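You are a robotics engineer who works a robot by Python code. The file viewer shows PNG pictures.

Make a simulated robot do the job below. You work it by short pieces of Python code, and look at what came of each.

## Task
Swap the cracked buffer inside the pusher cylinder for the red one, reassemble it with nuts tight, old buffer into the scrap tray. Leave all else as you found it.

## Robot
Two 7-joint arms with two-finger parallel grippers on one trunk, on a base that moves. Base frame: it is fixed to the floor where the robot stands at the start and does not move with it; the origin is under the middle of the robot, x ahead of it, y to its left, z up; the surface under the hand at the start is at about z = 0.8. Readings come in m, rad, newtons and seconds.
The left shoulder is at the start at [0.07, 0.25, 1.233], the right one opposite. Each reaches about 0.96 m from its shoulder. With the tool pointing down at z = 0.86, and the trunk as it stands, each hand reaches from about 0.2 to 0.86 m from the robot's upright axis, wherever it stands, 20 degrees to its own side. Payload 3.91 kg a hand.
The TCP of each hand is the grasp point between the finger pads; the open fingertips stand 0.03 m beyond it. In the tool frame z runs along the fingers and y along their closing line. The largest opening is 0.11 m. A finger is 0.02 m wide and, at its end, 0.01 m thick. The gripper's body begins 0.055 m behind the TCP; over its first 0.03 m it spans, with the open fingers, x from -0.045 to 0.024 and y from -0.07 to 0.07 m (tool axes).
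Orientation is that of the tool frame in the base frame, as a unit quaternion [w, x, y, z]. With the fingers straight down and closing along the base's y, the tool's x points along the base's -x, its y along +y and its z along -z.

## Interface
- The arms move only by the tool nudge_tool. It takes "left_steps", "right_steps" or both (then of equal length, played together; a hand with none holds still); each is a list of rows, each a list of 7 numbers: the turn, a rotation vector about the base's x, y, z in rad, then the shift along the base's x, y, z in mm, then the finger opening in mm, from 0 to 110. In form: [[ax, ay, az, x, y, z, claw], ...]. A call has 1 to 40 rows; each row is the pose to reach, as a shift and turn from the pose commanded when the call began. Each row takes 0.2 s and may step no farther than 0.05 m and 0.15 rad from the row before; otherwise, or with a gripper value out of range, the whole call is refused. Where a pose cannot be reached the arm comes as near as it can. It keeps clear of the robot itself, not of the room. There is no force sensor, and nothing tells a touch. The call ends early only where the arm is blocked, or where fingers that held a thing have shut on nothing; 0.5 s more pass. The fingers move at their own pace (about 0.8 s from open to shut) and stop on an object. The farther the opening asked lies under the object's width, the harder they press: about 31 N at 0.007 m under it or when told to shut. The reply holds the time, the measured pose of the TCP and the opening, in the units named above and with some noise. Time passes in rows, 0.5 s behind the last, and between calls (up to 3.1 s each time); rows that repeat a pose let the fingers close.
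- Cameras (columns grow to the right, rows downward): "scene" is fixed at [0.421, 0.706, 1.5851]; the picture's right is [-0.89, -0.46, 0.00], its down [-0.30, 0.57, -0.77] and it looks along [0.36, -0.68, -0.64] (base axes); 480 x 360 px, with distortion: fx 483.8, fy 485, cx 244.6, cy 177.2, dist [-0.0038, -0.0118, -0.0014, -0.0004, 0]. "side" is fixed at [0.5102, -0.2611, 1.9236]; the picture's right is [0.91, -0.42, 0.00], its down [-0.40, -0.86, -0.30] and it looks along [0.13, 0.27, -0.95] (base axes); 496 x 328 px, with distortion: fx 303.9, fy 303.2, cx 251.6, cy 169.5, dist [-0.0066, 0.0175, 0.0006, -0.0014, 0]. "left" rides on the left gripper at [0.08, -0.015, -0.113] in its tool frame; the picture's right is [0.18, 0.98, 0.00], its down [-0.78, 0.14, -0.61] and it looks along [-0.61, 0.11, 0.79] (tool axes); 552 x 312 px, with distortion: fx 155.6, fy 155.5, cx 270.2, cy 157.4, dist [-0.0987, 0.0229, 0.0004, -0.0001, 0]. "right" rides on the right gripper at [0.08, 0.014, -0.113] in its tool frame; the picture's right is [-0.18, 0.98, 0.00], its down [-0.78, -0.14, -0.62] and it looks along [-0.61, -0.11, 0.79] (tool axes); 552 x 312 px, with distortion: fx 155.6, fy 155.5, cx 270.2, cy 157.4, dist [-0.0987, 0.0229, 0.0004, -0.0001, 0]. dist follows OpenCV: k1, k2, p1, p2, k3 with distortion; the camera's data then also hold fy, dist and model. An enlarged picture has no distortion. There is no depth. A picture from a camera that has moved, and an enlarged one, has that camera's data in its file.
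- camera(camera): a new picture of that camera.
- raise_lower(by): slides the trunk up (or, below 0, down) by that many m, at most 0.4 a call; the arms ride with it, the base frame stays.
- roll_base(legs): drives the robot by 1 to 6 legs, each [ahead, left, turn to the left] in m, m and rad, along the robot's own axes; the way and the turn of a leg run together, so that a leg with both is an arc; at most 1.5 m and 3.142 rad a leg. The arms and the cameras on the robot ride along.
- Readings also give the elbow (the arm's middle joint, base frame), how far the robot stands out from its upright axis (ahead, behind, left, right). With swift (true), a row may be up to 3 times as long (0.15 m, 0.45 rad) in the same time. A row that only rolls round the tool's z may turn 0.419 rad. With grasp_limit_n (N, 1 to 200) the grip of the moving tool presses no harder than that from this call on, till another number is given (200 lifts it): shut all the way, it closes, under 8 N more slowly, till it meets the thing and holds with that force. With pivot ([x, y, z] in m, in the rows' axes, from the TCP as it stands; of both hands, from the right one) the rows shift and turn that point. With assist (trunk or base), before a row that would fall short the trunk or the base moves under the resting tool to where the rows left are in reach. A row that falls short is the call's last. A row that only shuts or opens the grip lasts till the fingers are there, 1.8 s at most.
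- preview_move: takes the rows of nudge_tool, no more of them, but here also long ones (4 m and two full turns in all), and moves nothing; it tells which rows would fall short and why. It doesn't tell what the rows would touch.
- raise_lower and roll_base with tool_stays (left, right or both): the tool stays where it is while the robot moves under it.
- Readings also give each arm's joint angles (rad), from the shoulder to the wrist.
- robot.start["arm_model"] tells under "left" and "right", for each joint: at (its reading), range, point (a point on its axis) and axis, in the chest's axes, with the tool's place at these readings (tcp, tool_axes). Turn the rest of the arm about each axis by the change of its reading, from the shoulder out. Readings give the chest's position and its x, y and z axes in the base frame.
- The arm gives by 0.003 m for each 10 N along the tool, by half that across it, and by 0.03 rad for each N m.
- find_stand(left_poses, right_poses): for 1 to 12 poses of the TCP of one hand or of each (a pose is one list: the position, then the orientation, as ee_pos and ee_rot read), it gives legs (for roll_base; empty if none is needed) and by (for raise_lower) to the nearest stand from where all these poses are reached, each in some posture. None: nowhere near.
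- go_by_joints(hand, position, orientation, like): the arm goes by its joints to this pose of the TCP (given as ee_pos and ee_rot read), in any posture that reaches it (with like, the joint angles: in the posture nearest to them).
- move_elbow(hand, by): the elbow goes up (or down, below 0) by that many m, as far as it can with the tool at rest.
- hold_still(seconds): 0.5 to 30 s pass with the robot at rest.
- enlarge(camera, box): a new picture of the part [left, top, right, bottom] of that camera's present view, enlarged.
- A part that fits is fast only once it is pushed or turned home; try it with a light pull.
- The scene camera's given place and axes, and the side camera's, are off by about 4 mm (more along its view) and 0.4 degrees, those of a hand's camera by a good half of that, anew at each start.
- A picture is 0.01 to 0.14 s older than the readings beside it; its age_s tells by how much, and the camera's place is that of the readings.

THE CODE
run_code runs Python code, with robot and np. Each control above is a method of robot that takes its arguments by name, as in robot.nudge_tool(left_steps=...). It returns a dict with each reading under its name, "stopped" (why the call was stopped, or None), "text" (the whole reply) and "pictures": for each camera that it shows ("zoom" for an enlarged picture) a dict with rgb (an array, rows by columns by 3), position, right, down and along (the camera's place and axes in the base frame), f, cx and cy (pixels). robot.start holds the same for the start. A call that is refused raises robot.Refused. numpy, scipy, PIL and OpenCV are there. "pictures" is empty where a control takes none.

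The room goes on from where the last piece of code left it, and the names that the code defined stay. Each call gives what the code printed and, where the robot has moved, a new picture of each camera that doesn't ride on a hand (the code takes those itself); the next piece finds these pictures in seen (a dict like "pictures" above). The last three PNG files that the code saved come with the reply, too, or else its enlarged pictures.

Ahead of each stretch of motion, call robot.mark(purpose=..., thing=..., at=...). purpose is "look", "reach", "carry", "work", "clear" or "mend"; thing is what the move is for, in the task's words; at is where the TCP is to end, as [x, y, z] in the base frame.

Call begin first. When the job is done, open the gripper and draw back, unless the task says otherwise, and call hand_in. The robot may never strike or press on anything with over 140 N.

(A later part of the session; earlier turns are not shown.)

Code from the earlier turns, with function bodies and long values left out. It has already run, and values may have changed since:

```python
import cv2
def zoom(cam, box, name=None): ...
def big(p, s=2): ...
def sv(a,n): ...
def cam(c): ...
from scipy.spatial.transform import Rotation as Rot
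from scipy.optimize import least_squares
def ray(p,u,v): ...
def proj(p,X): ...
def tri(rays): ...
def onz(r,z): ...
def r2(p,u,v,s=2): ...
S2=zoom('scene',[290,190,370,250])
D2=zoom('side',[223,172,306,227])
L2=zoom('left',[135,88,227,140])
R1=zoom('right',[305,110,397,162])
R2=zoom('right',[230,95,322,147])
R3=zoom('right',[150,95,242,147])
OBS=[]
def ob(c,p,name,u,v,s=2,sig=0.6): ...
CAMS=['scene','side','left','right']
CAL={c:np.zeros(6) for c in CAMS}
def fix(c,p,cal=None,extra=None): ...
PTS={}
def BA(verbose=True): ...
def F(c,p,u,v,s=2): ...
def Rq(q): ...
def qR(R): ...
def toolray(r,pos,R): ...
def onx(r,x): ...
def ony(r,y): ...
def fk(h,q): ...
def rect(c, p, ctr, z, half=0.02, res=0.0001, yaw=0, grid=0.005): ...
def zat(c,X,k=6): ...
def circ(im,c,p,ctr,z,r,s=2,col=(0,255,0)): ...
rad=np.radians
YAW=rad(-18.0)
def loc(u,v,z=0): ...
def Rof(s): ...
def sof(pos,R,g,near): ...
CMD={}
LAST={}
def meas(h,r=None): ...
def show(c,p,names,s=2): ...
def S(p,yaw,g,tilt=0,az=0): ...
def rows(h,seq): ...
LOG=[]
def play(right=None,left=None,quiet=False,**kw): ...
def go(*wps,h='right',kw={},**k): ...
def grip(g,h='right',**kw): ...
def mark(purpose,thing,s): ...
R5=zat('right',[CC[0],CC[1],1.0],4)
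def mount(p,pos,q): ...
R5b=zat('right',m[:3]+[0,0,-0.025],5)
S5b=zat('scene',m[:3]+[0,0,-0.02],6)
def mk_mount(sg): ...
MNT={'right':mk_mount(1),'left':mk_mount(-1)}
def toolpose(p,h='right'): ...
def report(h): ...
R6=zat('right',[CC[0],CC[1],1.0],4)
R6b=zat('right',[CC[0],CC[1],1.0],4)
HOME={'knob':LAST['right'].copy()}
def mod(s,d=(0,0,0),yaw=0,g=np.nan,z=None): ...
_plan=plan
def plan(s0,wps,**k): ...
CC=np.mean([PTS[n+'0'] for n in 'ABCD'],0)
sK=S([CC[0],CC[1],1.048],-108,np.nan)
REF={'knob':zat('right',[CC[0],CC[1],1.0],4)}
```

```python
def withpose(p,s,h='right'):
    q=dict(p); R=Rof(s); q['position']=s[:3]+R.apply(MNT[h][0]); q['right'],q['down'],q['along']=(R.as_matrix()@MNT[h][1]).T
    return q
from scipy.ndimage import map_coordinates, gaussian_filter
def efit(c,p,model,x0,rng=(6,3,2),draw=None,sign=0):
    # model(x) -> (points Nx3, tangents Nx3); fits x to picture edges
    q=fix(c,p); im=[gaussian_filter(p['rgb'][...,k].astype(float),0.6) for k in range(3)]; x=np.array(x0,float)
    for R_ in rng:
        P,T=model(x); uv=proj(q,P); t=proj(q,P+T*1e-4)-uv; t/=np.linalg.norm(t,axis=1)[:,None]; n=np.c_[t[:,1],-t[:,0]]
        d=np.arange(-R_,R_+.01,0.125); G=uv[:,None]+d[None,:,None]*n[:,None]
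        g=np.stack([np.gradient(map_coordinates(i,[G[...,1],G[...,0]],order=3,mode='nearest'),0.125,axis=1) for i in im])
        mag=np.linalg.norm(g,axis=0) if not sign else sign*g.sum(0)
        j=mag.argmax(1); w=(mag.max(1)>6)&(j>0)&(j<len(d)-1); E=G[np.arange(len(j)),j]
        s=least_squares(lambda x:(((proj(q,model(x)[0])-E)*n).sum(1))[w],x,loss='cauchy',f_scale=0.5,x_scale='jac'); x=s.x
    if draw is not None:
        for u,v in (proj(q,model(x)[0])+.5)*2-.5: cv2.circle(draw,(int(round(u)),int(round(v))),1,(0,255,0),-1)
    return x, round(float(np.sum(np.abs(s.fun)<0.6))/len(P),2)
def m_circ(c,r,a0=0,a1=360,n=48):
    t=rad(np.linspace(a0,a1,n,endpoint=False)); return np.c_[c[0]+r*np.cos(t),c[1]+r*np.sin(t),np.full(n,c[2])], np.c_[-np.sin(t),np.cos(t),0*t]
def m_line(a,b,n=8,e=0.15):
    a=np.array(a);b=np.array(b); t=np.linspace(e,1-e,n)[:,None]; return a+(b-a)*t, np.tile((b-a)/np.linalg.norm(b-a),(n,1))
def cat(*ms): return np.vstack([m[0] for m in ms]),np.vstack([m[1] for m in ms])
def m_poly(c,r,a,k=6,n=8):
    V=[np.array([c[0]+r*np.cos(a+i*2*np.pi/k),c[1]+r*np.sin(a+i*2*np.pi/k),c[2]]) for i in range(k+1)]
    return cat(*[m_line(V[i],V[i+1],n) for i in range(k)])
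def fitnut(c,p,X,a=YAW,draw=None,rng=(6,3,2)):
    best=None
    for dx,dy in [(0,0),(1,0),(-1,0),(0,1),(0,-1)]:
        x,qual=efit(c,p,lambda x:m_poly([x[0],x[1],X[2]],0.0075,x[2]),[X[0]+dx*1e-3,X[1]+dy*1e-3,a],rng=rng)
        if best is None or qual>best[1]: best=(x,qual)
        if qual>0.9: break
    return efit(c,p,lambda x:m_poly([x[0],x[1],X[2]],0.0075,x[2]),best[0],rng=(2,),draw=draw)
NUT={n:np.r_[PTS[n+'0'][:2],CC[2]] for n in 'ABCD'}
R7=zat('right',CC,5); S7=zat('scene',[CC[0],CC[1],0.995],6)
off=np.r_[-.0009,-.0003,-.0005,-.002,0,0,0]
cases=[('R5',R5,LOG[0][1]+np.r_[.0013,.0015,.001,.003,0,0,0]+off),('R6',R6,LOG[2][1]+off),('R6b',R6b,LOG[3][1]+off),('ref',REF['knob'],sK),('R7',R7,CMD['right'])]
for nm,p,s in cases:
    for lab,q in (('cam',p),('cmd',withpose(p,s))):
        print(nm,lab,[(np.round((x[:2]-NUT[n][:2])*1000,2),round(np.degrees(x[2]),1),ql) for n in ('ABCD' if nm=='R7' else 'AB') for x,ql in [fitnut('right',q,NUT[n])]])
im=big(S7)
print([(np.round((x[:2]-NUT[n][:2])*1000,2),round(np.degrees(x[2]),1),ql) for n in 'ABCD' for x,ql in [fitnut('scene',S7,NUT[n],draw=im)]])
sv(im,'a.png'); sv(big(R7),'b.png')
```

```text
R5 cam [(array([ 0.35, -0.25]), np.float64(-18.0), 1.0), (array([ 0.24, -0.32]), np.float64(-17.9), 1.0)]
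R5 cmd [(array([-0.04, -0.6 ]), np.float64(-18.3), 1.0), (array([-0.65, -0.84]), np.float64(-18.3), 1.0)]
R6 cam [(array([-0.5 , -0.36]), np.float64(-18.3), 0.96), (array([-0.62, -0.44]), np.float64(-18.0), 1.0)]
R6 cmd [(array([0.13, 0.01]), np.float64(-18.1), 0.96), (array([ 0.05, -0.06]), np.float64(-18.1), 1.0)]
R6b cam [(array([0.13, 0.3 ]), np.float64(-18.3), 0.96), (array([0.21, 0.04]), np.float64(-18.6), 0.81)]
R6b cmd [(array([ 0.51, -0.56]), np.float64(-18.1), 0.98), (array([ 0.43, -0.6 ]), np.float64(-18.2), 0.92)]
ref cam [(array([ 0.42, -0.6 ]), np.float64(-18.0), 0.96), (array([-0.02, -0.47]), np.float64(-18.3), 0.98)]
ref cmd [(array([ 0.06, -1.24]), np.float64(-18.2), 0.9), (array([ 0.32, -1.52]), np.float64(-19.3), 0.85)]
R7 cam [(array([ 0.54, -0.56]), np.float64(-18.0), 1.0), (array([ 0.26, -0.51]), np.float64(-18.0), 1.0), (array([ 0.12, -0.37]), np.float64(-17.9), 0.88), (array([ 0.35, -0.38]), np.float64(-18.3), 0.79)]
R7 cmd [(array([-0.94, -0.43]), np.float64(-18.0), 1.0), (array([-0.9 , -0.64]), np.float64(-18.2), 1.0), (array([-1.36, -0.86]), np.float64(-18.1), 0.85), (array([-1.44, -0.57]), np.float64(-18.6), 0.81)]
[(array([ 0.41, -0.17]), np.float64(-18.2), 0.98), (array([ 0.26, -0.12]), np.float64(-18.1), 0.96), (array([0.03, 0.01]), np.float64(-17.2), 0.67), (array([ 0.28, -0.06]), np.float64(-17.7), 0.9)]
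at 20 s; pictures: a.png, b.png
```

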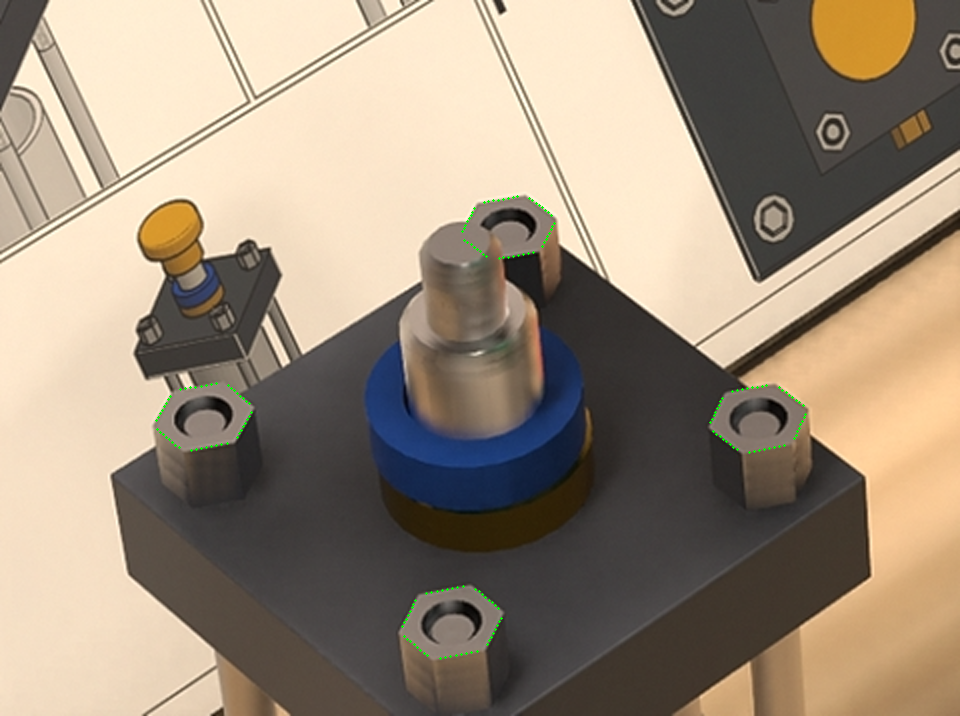

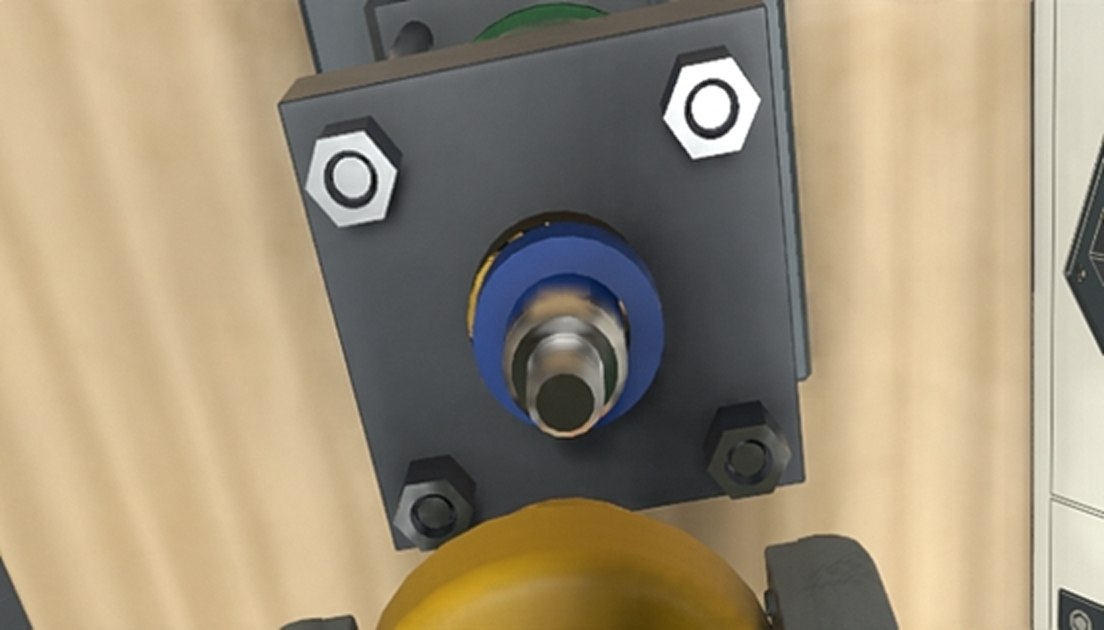

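```python
im=big(S7)
print('stub top',efit('scene',S7,lambda x:m_circ([CC[0]+x[0],CC[1]+x[0]*0.77,x[1]],x[2]),[0,1.018,0.0042],draw=im))
print('stub top r',efit('right',R7,lambda x:m_circ([x[0],x[1],1.018],x[2]),[CC[0],CC[1],0.0042]))
print('ring top',efit('scene',S7,lambda x:m_circ([x[0],x[1],0.988],x[2],0,250),[CC[0],CC[1],0.0155],draw=im))
print('ring top',efit('right',R7,lambda x:m_circ([x[0],x[1],0.988],x[2],-50,190),[CC[0],CC[1],0.0155]))
S8=zat('scene',CMD['right'][:3]+[0,0,-0.03],6); im2=big(S8)
x,ql=efit('scene',S8,lambda x:m_circ([CC[0]+x[0],CC[1]+x[0]*0.77,x[1]],0.0135,45,140),[0,1.084],draw=im2); print('stem bottom',x,ql, CMD['right'][2]-x[1])
sv(im,'a.png'); sv(im2,'b.png')
hK=CMD['right'][2]-x[1]
SPOT={'knob':S(loc(-0.14,-0.15,0.800+hK),-108,np.nan)}
mark('carry','knob: set it aside on the bench',SPOT['knob'])
go(mod(SPOT['knob'],z=1.08),mod(SPOT['knob'],(0,0,5)),blend=0.1)
S9=zat('scene',CMD['right'][:3]+[0,0,-0.03],6); sv(big(S9),'b.png')
R9=cam('right'); sv(big(R9),'c.png')
```

```text
stub top (array([0.0003, 1.0183, 0.0045]), 0.62)
stub top r (array([0.7958, 0.2233, 0.0044]), 1.0)
ring top (array([0.796 , 0.2237, 0.016 ]), 1.0)
ring top (array([0.7963, 0.2231, 0.0159]), 0.81)
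stem bottom [0.0004 1.085 ] 0.92 0.04295139408121784
t23.6 r pos[0.6159 0.1227 0.8477] yaw-107.9 err(read)[ 0.1 -1.5 -0.7] err(cam)[ 0.5 -1.7 -0.2] mrad[ 0.9 -1.  -1.3] g42.1 q7 0.454
at 24 s; pictures: scene, side, a.png, b.png, c.png
```

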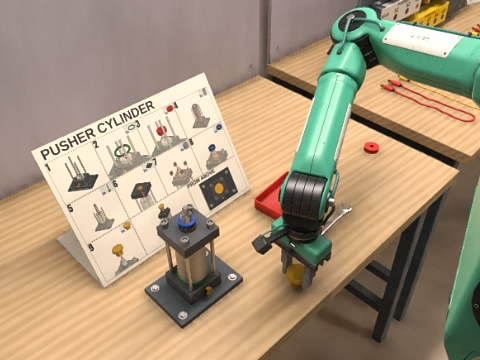

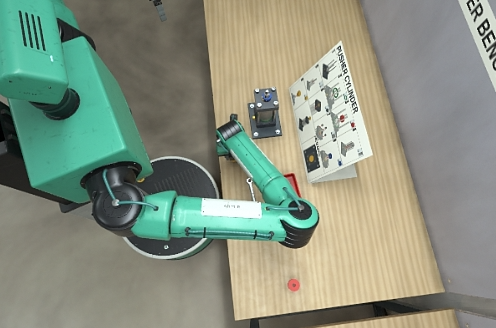

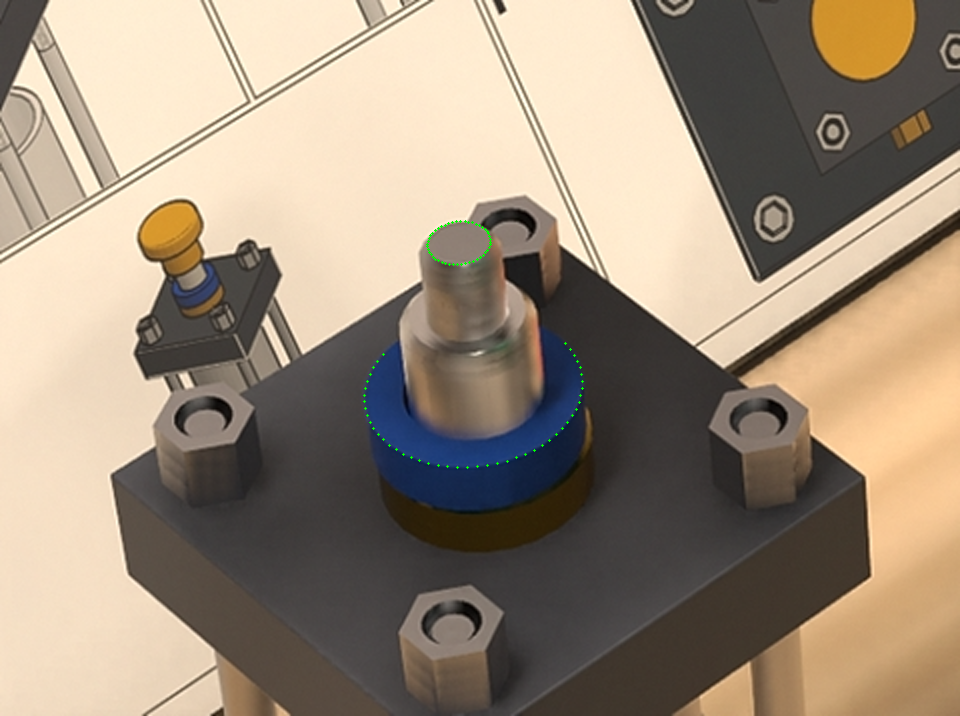

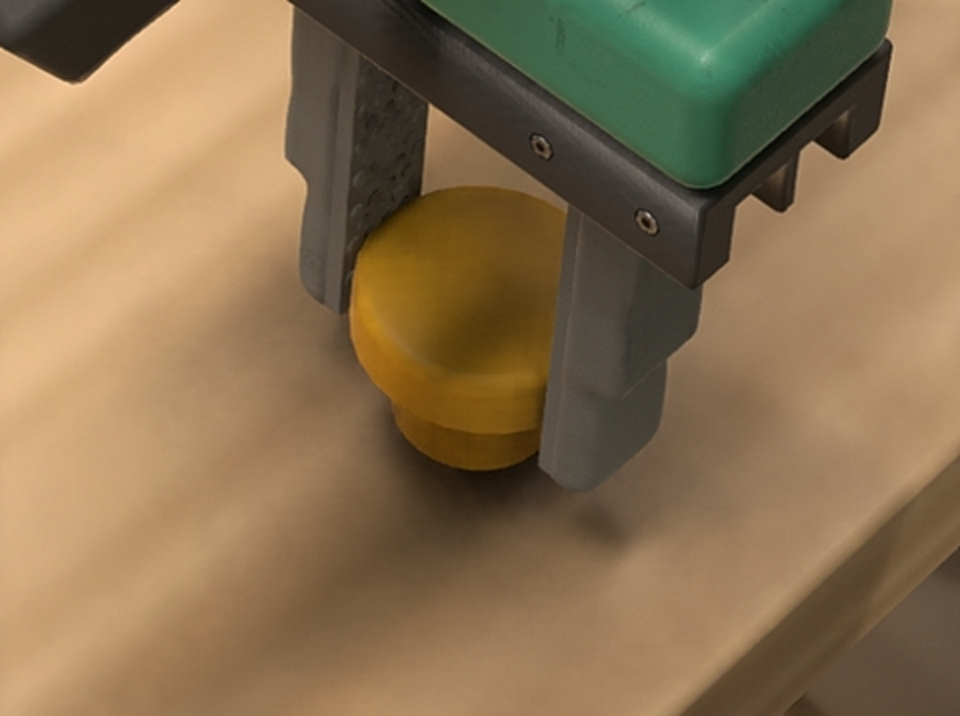

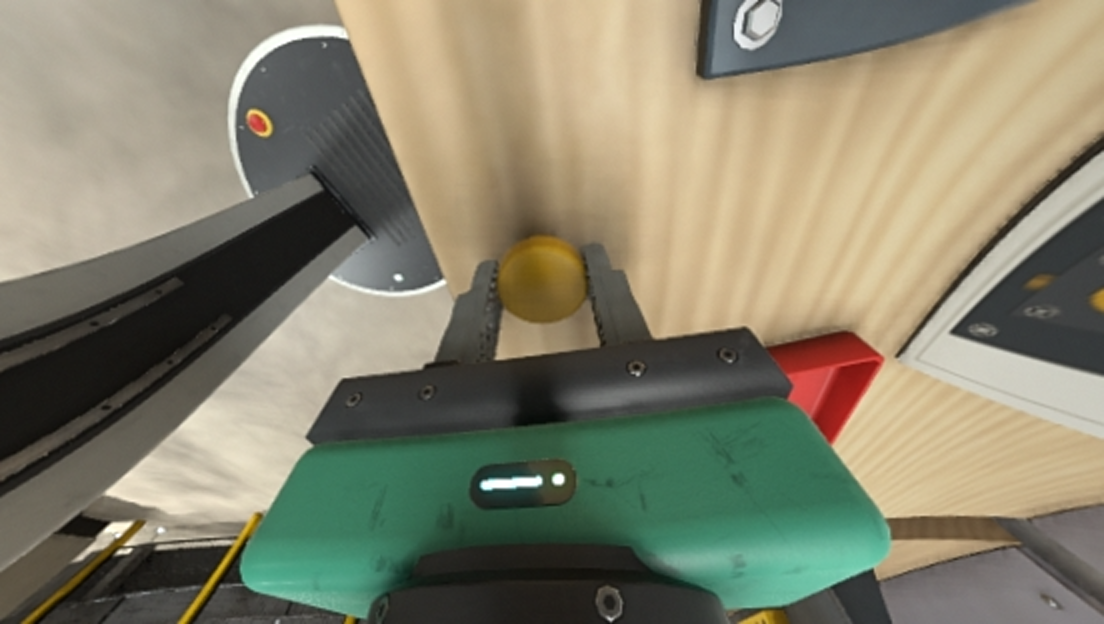

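```python
def zfit(p,xy,z,r,a0=-45,a1=45,draw=None,rng=(6,3,2)):
    # height of a circle about the vertical through xy, seen by the scene camera (near arc)
    d=fix('scene',p)['position'][:2]-np.array(xy[:2]); az=np.degrees(np.arctan2(d[1],d[0])); d/=np.linalg.norm(d)
    return efit('scene',p,lambda x:m_circ([xy[0]+x[0]*d[1],xy[1]-x[0]*d[0],x[1]],r,az+a0,az+a1),[0,z],draw=draw,rng=rng)
print(zfit(S9,SPOT['knob'],0.805,0.0135,-70,30))
R9=zat('right',PTS['boltD'],4); sv(big(R9),'a.png'); show('right',R9,['boltD'])
go(mod(SPOT['knob'],(0,0,-0.7)),v=4)
print(zfit(zat('scene',CMD['right'][:3]+[0,0,-0.03],6),SPOT['knob'],0.80,0.0135,-70,30))
mark('clear','knob',mod(SPOT['knob'],(0,0,60)))
grip(56)
print(zfit(zat('scene',CMD['right'][:3]+[0,0,-0.03],6),SPOT['knob'],0.80,0.0135,-70,30))
```

```text
(array([0.0007, 0.8071]), 1.0)
boltD [563.6  60.3]; 
t24.3 r pos[0.6147 0.1226 0.8426] yaw-107.9 err(read)[-1.2 -1.9 -0.2] err(cam)[-0.7 -1.9  0.4] mrad[ 2.   0.7 -0.7] g42.1 q7 0.456 
(array([-0.0001,  0.8017]), 1.0)
t24.9 r pos[0.6151 0.1235 0.8407] yaw-107.8 err(read)[-1.1  0.7 -1. ] err(cam)[-0.3 -1.  -1.6] mrad[ 2.8 -1.9  0.7] g56.4 q7 0.456 
(array([0.    , 0.8015]), 1.0)
at 25 s; pictures: scene, side, a.png
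```

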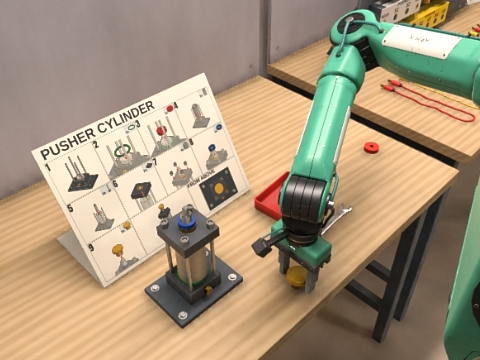

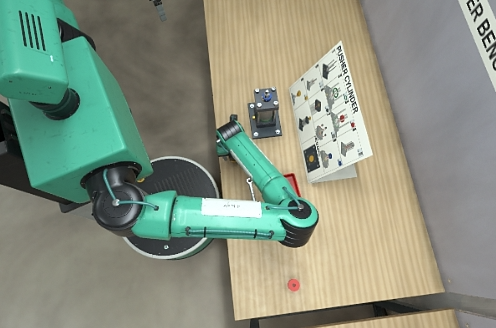

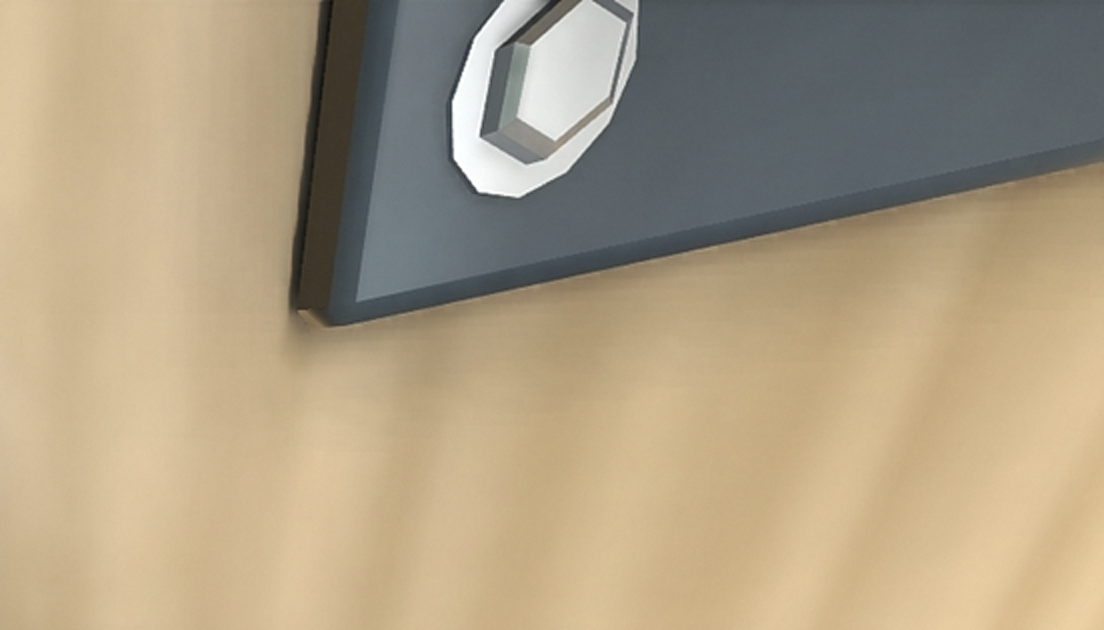

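```python
ob('right',R9,'boltD',574,70,sig=1.5)
TZ=0.7995
sR=S([0.796,0.2235,1.0105],-198,np.nan)
mark('reach','blue ring',sR)
go(mod(CMD['right'],z=0.90),mod(CMD['right'],z=1.07,yaw=-35,g=48),mod(sR,z=1.08),(mod(sR,z=1.04),30),(sR,12),blend=0.06)
R10=zat('right',[CC[0],CC[1],0.98],4); S10=zat('scene',[CC[0],CC[1],0.995],6)
print([(n,np.round((x[:2]-NUT[n][:2])*1000,2),round(np.degrees(x[2]),1),ql) for n in 'BC' for x,ql in [fitnut('right',R10,NUT[n])]])
sv(big(R10),'a.png'); sv(big(S10),'b.png')
```

```text
t29.0 r pos[0.7953 0.222  1.0088] yaw-197.9 err(read)[-1.3 -1.5 -0.3] err(cam)[-0.7 -1.5 -1.7] mrad[ 1.9  3.1 -1.7] g46.8 q7 1.63 
[('B', array([-1.23, -1.68]), np.float64(-18.0), 1.0), ('C', array([-1.25, -1.16]), np.float64(-18.3), 0.92)]
at 29 s; pictures: scene, side, a.png, b.png
```

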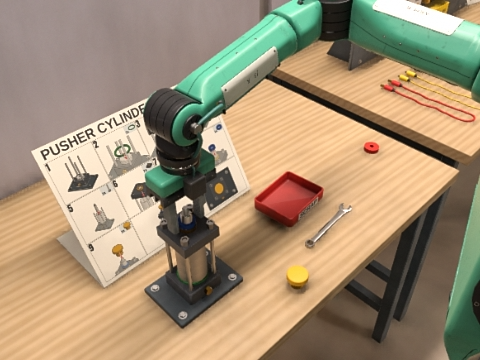

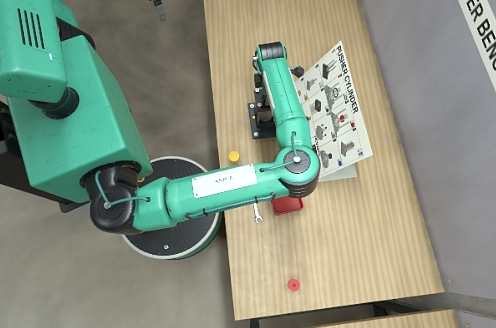

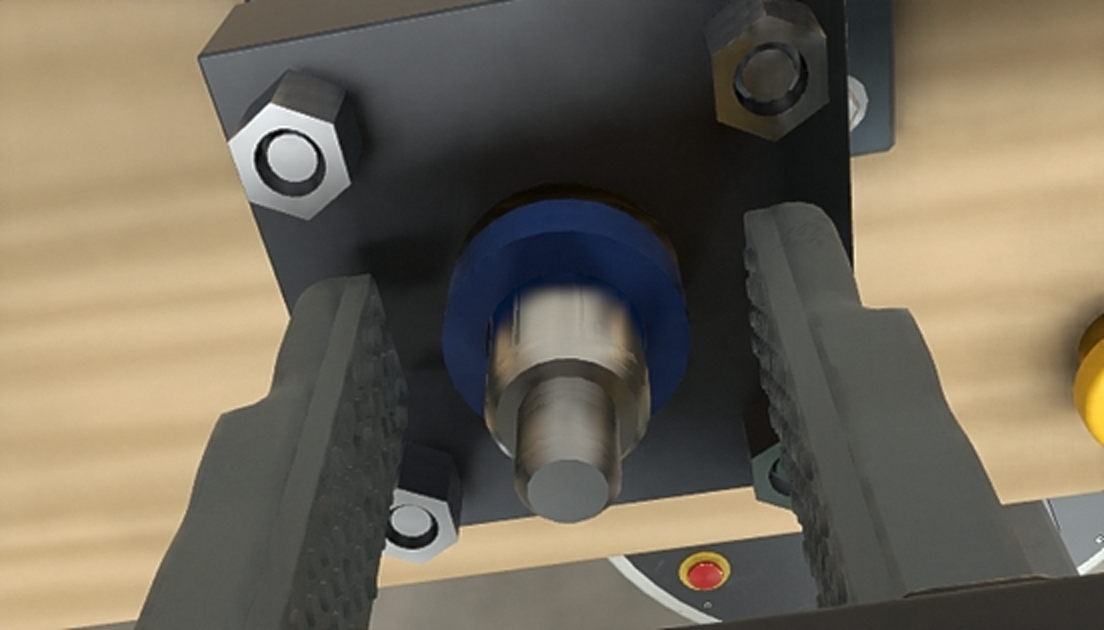

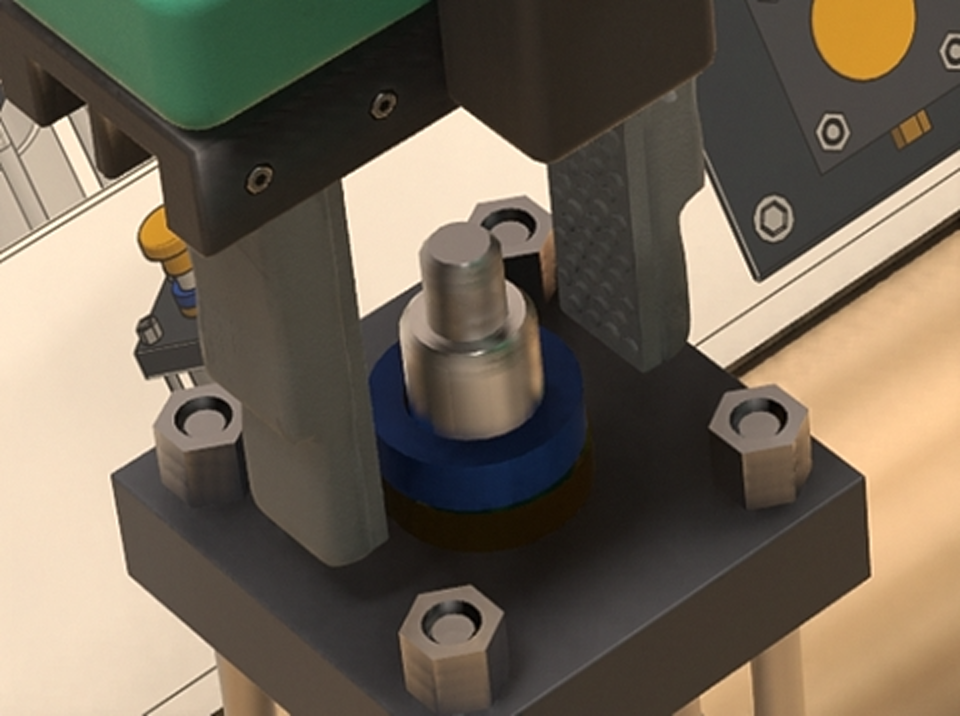

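```python
STOPS={}; OB=[]
def strip(p): return {k:p[k] for k in p if k!='rgb'}
def addstop(name,s,h='right',sig=0.0004): STOPS[name]=(h,s[:3].copy(),Rof(s).as_matrix(),sig)
for nm,p,s in cases: addstop(nm,s)
addstop('R9',mod(SPOT['knob'],(0,0,5))); addstop('R10',CMD['right'])
key={tuple(p['position']):nm for nm,p,s in cases}; key[tuple(R9['position'])]='R9'
for o in OBS:
    stn=None
    if o['c'] in('left','right'):
        k=tuple(o['p']['position'])
        if k not in key:
            key[k]='s%d'%len(key); tp_,tR_=toolpose(o['p'],o['c']); STOPS[key[k]]=(o['c'],tp_,tR_.as_matrix(),0.0009)
        stn=key[k]
    if o['n'][0]=='f' or o['n'][:3]=='tip': continue
    if stn in('R5','R6','R6b') and o['n'][1]=='0': continue
    if o['c']=='scene' and o['n'][1]=='0': continue
    OB.append(dict(c=o['c'],p=o['p'],st=stn,n=o['n'],uv=o['uv'],sig=o['sig']))
def obn(c,p,stn,names,sfx='0',z=None):
    q=p
    if c=='right': q=withpose(p,sof(STOPS[stn][1],Rot.from_matrix(STOPS[stn][2]),0,0))
    for n in names:
        x,ql=fitnut(c,q,NUT[n])
        if ql>0.65: OB.append(dict(c=c,p=strip(p),st=stn,n=n+sfx,uv=proj(fix(c,q),[x[0],x[1],NUT[n][2]])[0],sig=0.25))
for nm,p,s in cases: obn('right',p,nm,'ABCD' if nm=='R7' else 'AB')
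obn('right',R10,'R10','BC'); obn('scene',S7,None,'ABCD')
def obf(c,p,stn,sx,sy,g,u,v,sig=0.8): OB.append(dict(c=c,p=strip(p),st=stn,n=None,fin=(sx,sy,g/1000),uv=np.array([u+.5,v+.5])/2-.5,sig=sig))
def obp(c,p,stn,n,u,v,sig=0.6): OB.append(dict(c=c,p=strip(p),st=stn,n=n,uv=np.array([u+.5,v+.5])/2-.5,sig=sig))
for a in [(1,1,867,150),(1,-1,258,251),(-1,-1,310,403)]: obf('right',R5b,'R5',a[0],a[1],61.1,*a[2:])
for a in [(1,1,301,335),(1,-1,585,546),(-1,1,408,273)]: obf('scene',S5b,'R5',a[0],a[1],61.1,*a[2:])
for a in [(1,1,758,297),(1,-1,327,369),(-1,-1,367,487)]: obf('right',R6,'R6',a[0],a[1],54.9,*a[2:])
for a in [(1,1,744,212),(1,-1,372,274)]: obf('right',R10,'R10',a[0],a[1],46.8,*a[2:])
for a in [(-1,1,646,372),(-1,-1,387,540)]: obf('scene',S10,'R10',a[0],a[1],46.8,*a[2:])
for a in [(1,1,343,315),(1,-1,538,464)]: obf('scene',S9,'R9',a[0],a[1],42.1,*a[2:])
k0=key[tuple(R1['position'])]
obf('right',R1,k0,1,1,110,236,120); obf('right',R1,k0,-1,1,110,228,310); obf('right',R3,k0,1,-1,110,823,491)
obp('right',R10,'R10','capB',199,57)
FP=np.array([0.0097,0.0007])
def BA2(verbose=True):
    names=sorted({o['n'] for o in OB if o['n'] and sum(o['n']==x['n'] for x in OB)>1}); obs=[o for o in OB if o['n'] is None or o['n'] in names]
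    sts=list(STOPS); ns=len(sts)
    x0=np.r_[np.concatenate([CAL[c] for c in CAMS]),FP,np.zeros(6*ns),np.ravel([PTS[n] for n in names])]
    sg=np.r_[.003,.003,.006,.005,.005,.005]; sgs=np.r_[sg,sg,sg*.55,sg*.55]
    psig=np.array([[STOPS[k][3]]*3+[.0015]*3 for k in sts])
    base={c:fix(c,[o for o in OB if o['c']==c][0]['p'],np.zeros(6)) for c in ('scene','side')}
    def res(x,det=False):
        cal=x[:24].reshape(4,6); fp=x[24:26]; pe=x[26:26+6*ns].reshape(-1,6); X=dict(zip(names,x[26+6*ns:].reshape(-1,3)))
        cR=Rot.from_rotvec(cal[:,3:]).as_matrix(); pR_=Rot.from_rotvec(pe[:,3:]).as_matrix()
        T={k:(STOPS[k][1]+pe[i,:3],pR_[i]@STOPS[k][2]) for i,k in enumerate(sts)}
        r=[]
        for o in obs:
            i=CAMS.index(o['c'])
            if i<2: b=base[o['c']]; pos=b['position']; M=np.c_[b['right'],b['down'],b['along']]
            else: t,R=T[o['st']]; pos=t+R@MNT[o['c']][0]; M=R@MNT[o['c']][1]
            pos=pos+M@cal[i,:3]; M=M@cR[i]
            if o['n'] is None: t,R=T[o['st']]; sx,sy,g=o['fin']; P=t+R@np.array([sx*fp[0],sy*(g/2+fp[1]),0.0298])
            else: P=X[o['n']]
            v=(P-pos)@M; r.append((np.array([o['p']['cx'],o['p']['cy']])+o['p']['f']*v[:2]/v[2]-o['uv'])/o['sig'])
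        if det: return cal,fp,pe,X,r
        r+= [x[:24]/sgs,(pe/psig).ravel(),(fp-[.0097,.0007])/.0005]
        A,B,C,D=[X[n+'0'] for n in 'ABCD']
        r.append(np.r_[A[2]-B[2],A[2]-C[2],A[2]-D[2],(A+C-B-D)[:2],np.linalg.norm(A-B)-np.linalg.norm(A-D),np.linalg.norm(A-C)-np.linalg.norm(B-D),[X['boltA'][2]-X['bolt'+n][2] for n in 'BCD']]/0.0001)
        return np.concatenate(r)
    s=least_squares(res,x0,x_scale=0.001,loss='soft_l1',f_scale=2,max_nfev=30)
    cal,fp,pe,X,r=res(s.x,True); CAL.update(dict(zip(CAMS,cal))); PTS.update(X); FP[:]=fp
    if verbose:
        print(cal*1000,fp*1000)
        for k,e in zip(sts,pe): print(k,np.round(e*1000,2))
        for n in names: print(n,X[n],end='; ')
        print('bad',[(o['c'],o['st'],o['n'],np.round(e,1)) for o,e in zip(obs,r) if np.linalg.norm(e)>2.5])
BA2()
```

```text
[[-1.969  -0.2458 -7.7187 -1.4391 -4.0236  6.0674]
 [ 0.7392 -1.7469 -0.1931 -7.2063 -0.4507  3.2806]
 [-0.5897  0.002   2.0654 -0.1612 -1.4689  0.8183]
 [-1.0872  0.3572  1.9289  2.619   1.4623  0.1246]] [9.6302 0.8673]
R5 [0.42 0.29 1.25 1.91 0.02 0.95]
R6 [-0.17 -0.33  0.22 -0.21  0.01 -0.69]
R6b [-0.53  0.2   0.22  0.32  0.13 -1.06]
ref [-0.36  0.74 -0.68  0.28  0.3   0.14]
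R7 [ 0.56 -0.09 -0.65  0.26 -1.04  0.53]
R9 [ 0.12 -0.52  0.05 -0.38  0.61  0.01]
R10 [-0.07 -0.58 -0.18  0.04 -0.12  0.44]
s6 [-0.19 -0.13 -0.51  0.16 -0.2  -0.76]
s7 [-0.14  0.49  0.32  0.84 -0.36 -0.13]
s8 [ 0.07  0.99 -0.08  0.28 -0.52  0.19]
s9 [ 0.32 -0.02  0.39 -0.28  0.13  0.33]
A0 [0.7757 0.2605 0.9831]; B0 [0.8309 0.2425 0.983 ]; C0 [0.8128 0.1874 0.9831]; D0 [0.7577 0.2054 0.9831]; boltA [0.7727 0.2981 0.8167]; boltB [0.8557 0.2712 0.8167]; boltC [0.8156 0.1496 0.8167]; boltD [0.7332 0.1769 0.8167]; capA [0.7689 0.274  0.9707]; capAlow [0.7687 0.2742 0.9499]; capB [0.8443 0.2493 0.9706]; capD [0.7439 0.1989 0.971 ]; capDlow [0.7441 0.1988 0.9502]; red [ 0.6105 -0.3872  0.8113]; ring [0.6299 0.015  0.8094]; bad [('scene', 'R9', None, array([2.2, 1.2]))]
at 29 s; pictures: none, as the robot has not moved
```

```python
CC=np.mean([PTS[n+'0'] for n in 'ABCD'],0); NUT={n:PTS[n+'0'].copy() for n in 'ABCD'}; YAW=np.arctan2(*(NUT['B']+NUT['C']-NUT['A']-NUT['D'])[1::-1]); print(CC,np.degrees(YAW))
print('ring bottom',zfit(S7,[0.7954,0.2237],0.978,0.016,-30,50))
grip(0)
REF['ring']=zat('right',CMD['right'][:3]+[0,0,-0.025],5)
SPOT['ring']=S(loc(-0.075,-0.15,TZ+0.0322),-198,np.nan)
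mark('carry','blue ring: set it aside on the bench',SPOT['ring'])
go((mod(sR,z=1.058),12),mod(sR,z=1.085),mod(SPOT['ring'],z=1.06),mod(SPOT['ring'],(0,0,15)),(SPOT['ring'],5),blend=0.08)
S11=zat('scene',CMD['right'][:3]+[0,0,-0.03],6); sv(big(S11),'a.png')
sv(np.vstack([REF['ring']['rgb'],zat('right',CMD['right'][:3]+[0,0,-0.025],5)['rgb']]),'b.png')
```

```text
[0.7943 0.224  0.9831] -18.104807221902597
ring bottom (array([-0.0002,  0.9791]), 1.0)
t29.9 r pos[0.7966 0.2228 1.009 ] yaw-197.8 err(read)[-0.9 -1.  -0.5] err(cam)[ 0.6 -0.7 -1.5] mrad[3.3 0.1 4.4] g30.8 q7 1.625 
t33.6 r pos[0.6757 0.1041 0.8309] yaw-197.9 err(read)[-1.6 -0.  -1.1] err(cam)[-0.7 -0.6 -0.8] mrad[ 1.8 -1.7  1.2] g30.8 q7 1.829
at 34 s; pictures: scene, side, a.png, b.png
```

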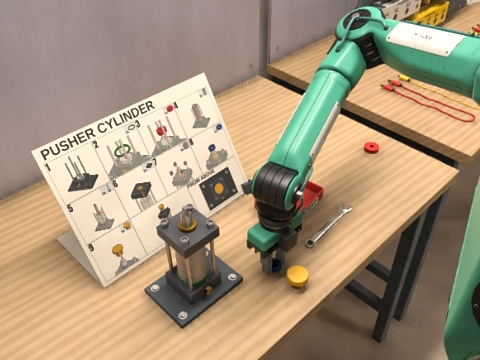

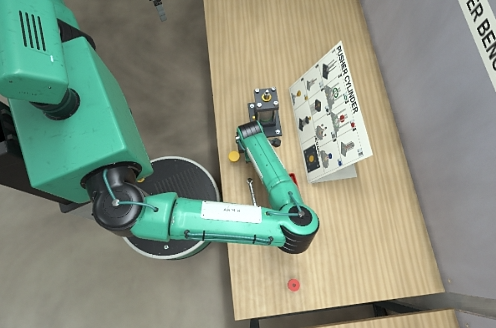

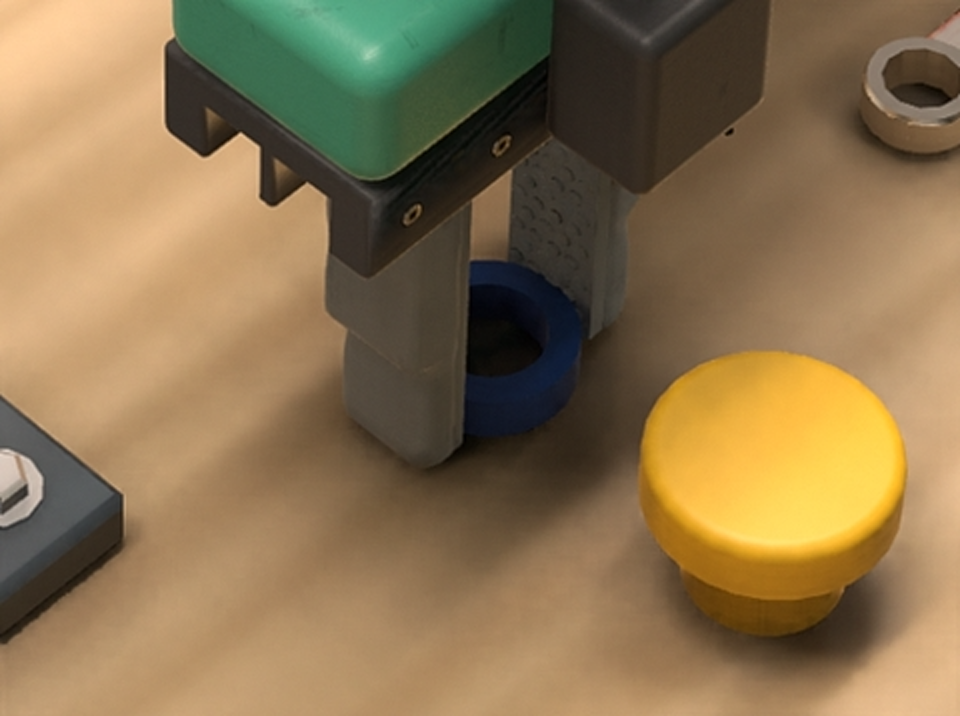

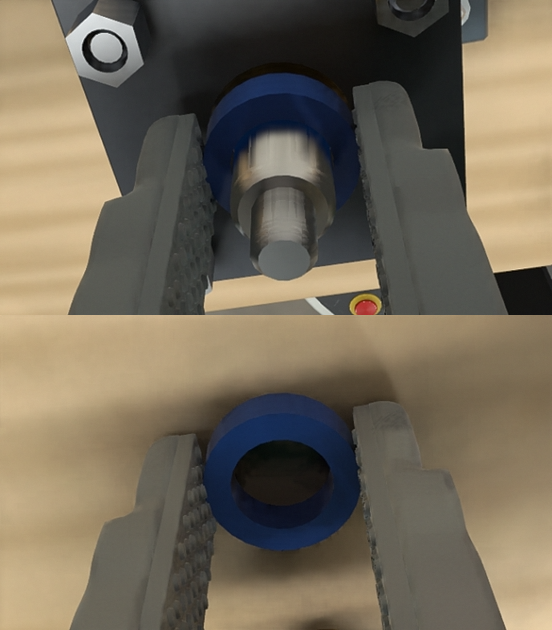

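```python
print(zfit(S11,SPOT['ring'],0.801,0.016,0,70))
mark('clear','blue ring',mod(SPOT['ring'],(0,0,50)))
grip(42)
print(zfit(zat('scene',CMD['right'][:3]+[0,0,-0.03],6),SPOT['ring'],0.801,0.016,0,70))
def m_jaw(x,z,gap=0.0138):
    c=np.array([x[0],x[1],z]); d=np.array([np.cos(x[2]),np.sin(x[2]),0]); n=np.array([-d[1],d[0],0]); a=np.degrees(x[2])
    return cat(m_line(c+n*gap/2-d*.002,c+n*gap/2+d*.011,16,.05),m_line(c-n*gap/2-d*.002,c-n*gap/2+d*.011,16,.05),m_circ(c,0.0145,a+45,a+120,16),m_circ(c,0.0145,a-120,a-45,16))
J=np.array([0.5988,-0.1305,0.8055])
ims=[]
for c,p in (('scene',S2),('side',D2),('right',R2)):
    ims.append(rect(c,p,J,J[2],0.02))
    print(c,efit(c,p,lambda x:m_jaw(x,J[2]),[J[0],J[1],rad(-88)]))
sv(np.hstack(ims),'a.png')
d=J-PTS['ring']; AH=np.arctan2(d[1],d[0]); print(np.degrees(AH),np.linalg.norm(d))
mid=(J+PTS['ring'])/2
sv(np.vstack([rect(c,p,mid,0.805,0.1,0.0002,yaw=AH,grid=0.01)[375:625] for c,p in (('scene',S2),('side',D2),('right',R2),('left',L2))]),'b.png')
gp=J-0.085*np.array([np.cos(AH),np.sin(AH),0])
sS=S([gp[0],gp[1],TZ+0.031],np.degrees(AH)-180,np.nan)
seq=plan(CMD['right'],[mod(CMD['right'],z=0.90),mod(sS,z=0.90,g=32),mod(sS,(0,0,12))],blend=0.05)
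print(robot.preview_move(right_steps=rows('right',seq))['text']); print(LAST['r']['text'])
```

```text
(array([-0.0013,  0.7993]), 0.92)
t34.2 r pos[0.6767 0.1038 0.8322] yaw-197.9 err(read)[-1.8 -0.2 -1.4] err(cam)[ 0.3 -0.9  0.5] mrad[ 2.4  0.7 -1.6] g41.9 q7 1.833 
(array([-0.0014,  0.7988]), 0.94)
scene (array([ 0.5985, -0.1303, -1.5224]), 0.78)
side (array([ 0.5982, -0.1304, -1.4458]), 0.42)
right (array([ 0.5984, -0.1319, -1.531 ]), 0.98)
-102.04962479208868 0.14879643803736353
every row is in reach
t: 34.2
left_ee_pos: [0.5774, 0.6778, 1.0811]
left_ee_rot: [-0.001, -0.002, 1.0, -0.001]
left_gripper_width: 0.1099
left_joint angles: [2.033, 1.705, -1.866, 2.283, 1.634, -1.731, 0.592]
left_elbow: [0.2594, 0.8629, 1.2116]
right_ee_pos: [0.6746, 0.1045, 0.8303]
right_ee_rot: [0.001, 0.988, -0.155, 0.0]
right_gripper_width: 0.0419
right_joint angles: [1.428, 0.565, -2.004, 1.983, -1.913, 1.162, 1.833]
right_elbow: [0.6342, -0.233, 1.1752]
right joints allow a turn about the tool's z of: [1.222, -4.887]
trunk travel left (down, up): [-0.668, 0.272]
robot x, y, heading: [0.2183, 0.2132, 0.003]
stands out: [0.552, 0.29, 0.724, 0.527]
chest position: [0.2242, 0.2144, 1.2331]
chest axes: [[1.0, 0.0043, -0.0028], [-0.0043, 1.0, -0.0011], [0.0028, 0.0011, 1.0]]
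at 34 s; pictures: scene, side, a.png, b.png
```

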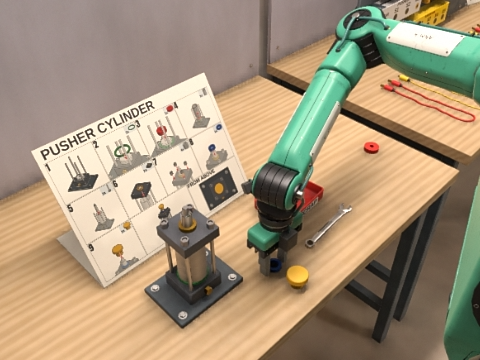

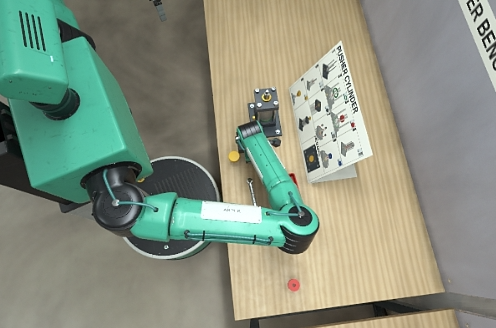

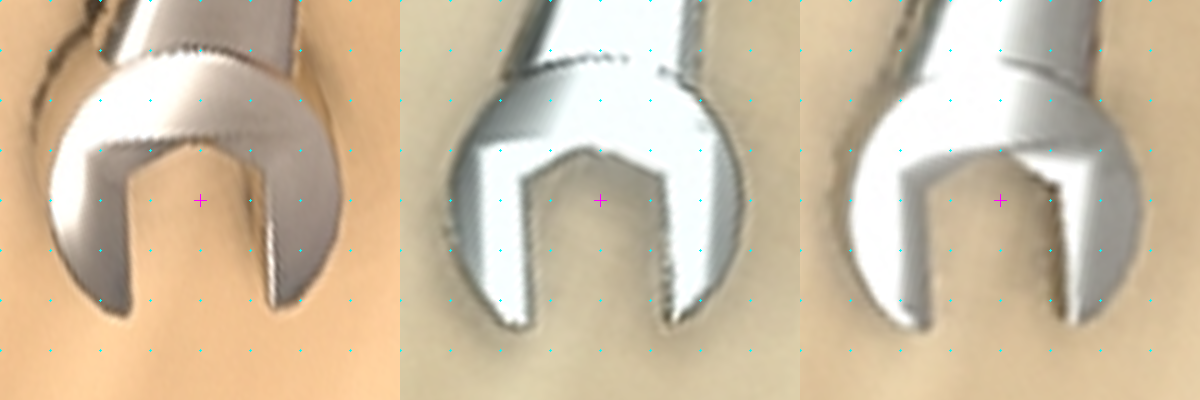

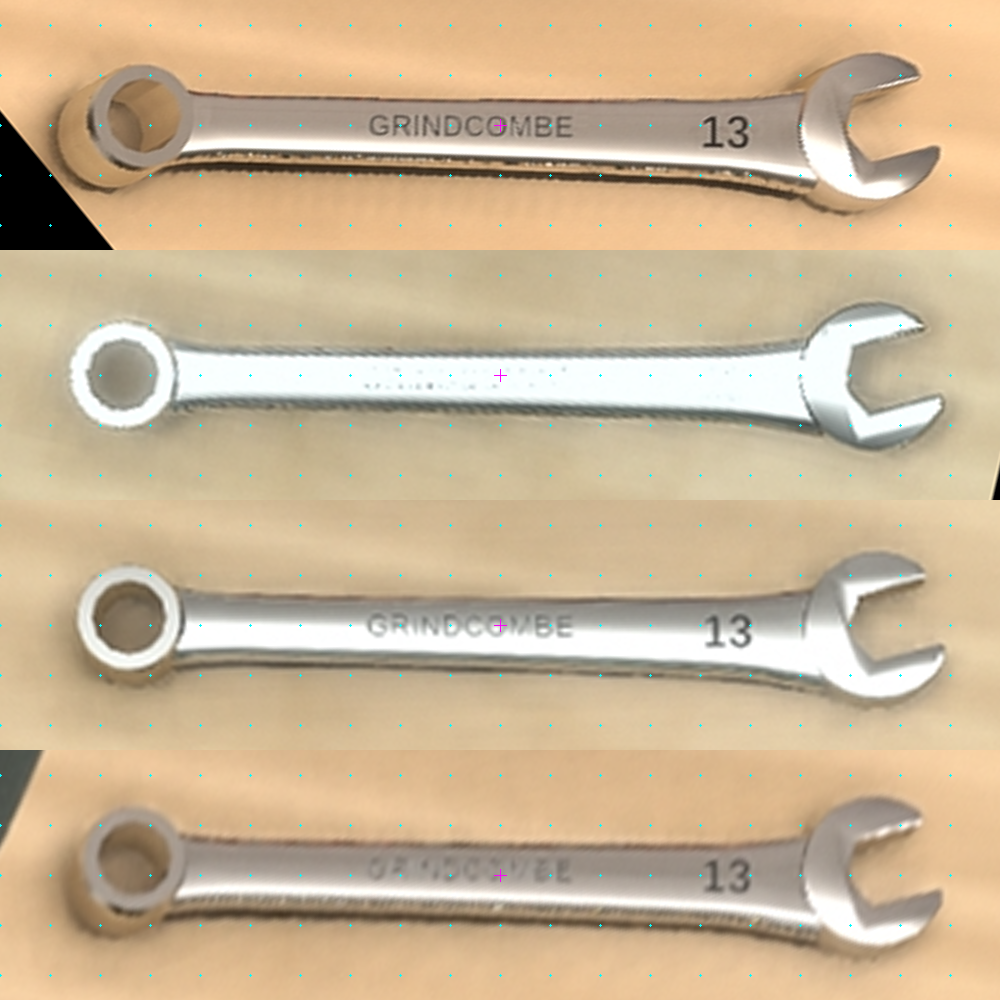

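```python
AH=rad(-102.4); J=np.array([0.5984,-0.1308,0.8055])
gp=J-0.082*np.array([np.cos(AH),np.sin(AH),0])
sS=S([gp[0],gp[1],TZ+0.0308],np.degrees(AH)-180,np.nan)
mark('reach','spanner',sS)
go(mod(CMD['right'],z=0.90),mod(sS,z=0.89,g=30),mod(sS,(0,0,9)),blend=0.05)
def hz(Xtool,k=6,s=None,h='right'):
    s=CMD[h] if s is None else s
    return withpose(zat(h,CMD[h][:3]+Rof(CMD[h]).apply(Xtool),k),s,h)
Ra=hz([0.075,0,0.035],3); Rb=hz([0.01,0,0.035],3)
sv(np.hstack([rect('right',Ra,J,J[2],0.025,yaw=AH),rect('right',Rb,gp,0.8055,0.025,yaw=AH)]),'a.png')
print(efit('right',Ra,lambda x:m_jaw(x,J[2]),[J[0],J[1],rad(-88)]))
S12=zat('scene',gp,6); sv(big(S12),'b.png'); print(LAST['r']['text'])
```

```text
t38.2 r pos[ 0.6167 -0.0504  0.8376] yaw-282.3 err(read)[-0.2  0.5 -0.3] err(cam)[ 0.7  0.4 -1.7] mrad[ 1.8 -3.   0.9] g30.3 q7 3.009 
(array([ 0.5976, -0.1314, -1.526 ]), 0.58)
t: 38.2
left_ee_pos: [0.5775, 0.6784, 1.0824]
left_ee_rot: [-0.001, -0.002, 1.0, -0.001]
left_gripper_width: 0.1099
left_joint angles: [2.033, 1.703, -1.868, 2.281, 1.632, -1.731, 0.592]
left_elbow: [0.2594, 0.8658, 1.2123]
right_ee_pos: [0.6158, -0.0502, 0.839]
right_ee_rot: [0.0, -0.628, 0.778, -0.001]
right_gripper_width: 0.0303
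right_joint angles: [1.11, 1.079, -1.693, 2.213, -2.077, 1.295, 3.009]
right_elbow: [0.4768, -0.3774, 1.1403]
right joints allow a turn about the tool's z of: [0.0, -6.283]
trunk travel left (down, up): [-0.668, 0.272]
robot x, y, heading: [0.2183, 0.2132, 0.003]
stands out: [0.454, 0.29, 0.723, 0.664]
chest position: [0.2232, 0.2147, 1.2328]
chest axes: [[1.0, 0.0042, -0.0023], [-0.0042, 1.0, -0.0005], [0.0023, 0.0005, 1.0]]
at 38 s; pictures: scene, side, a.png, b.png
```

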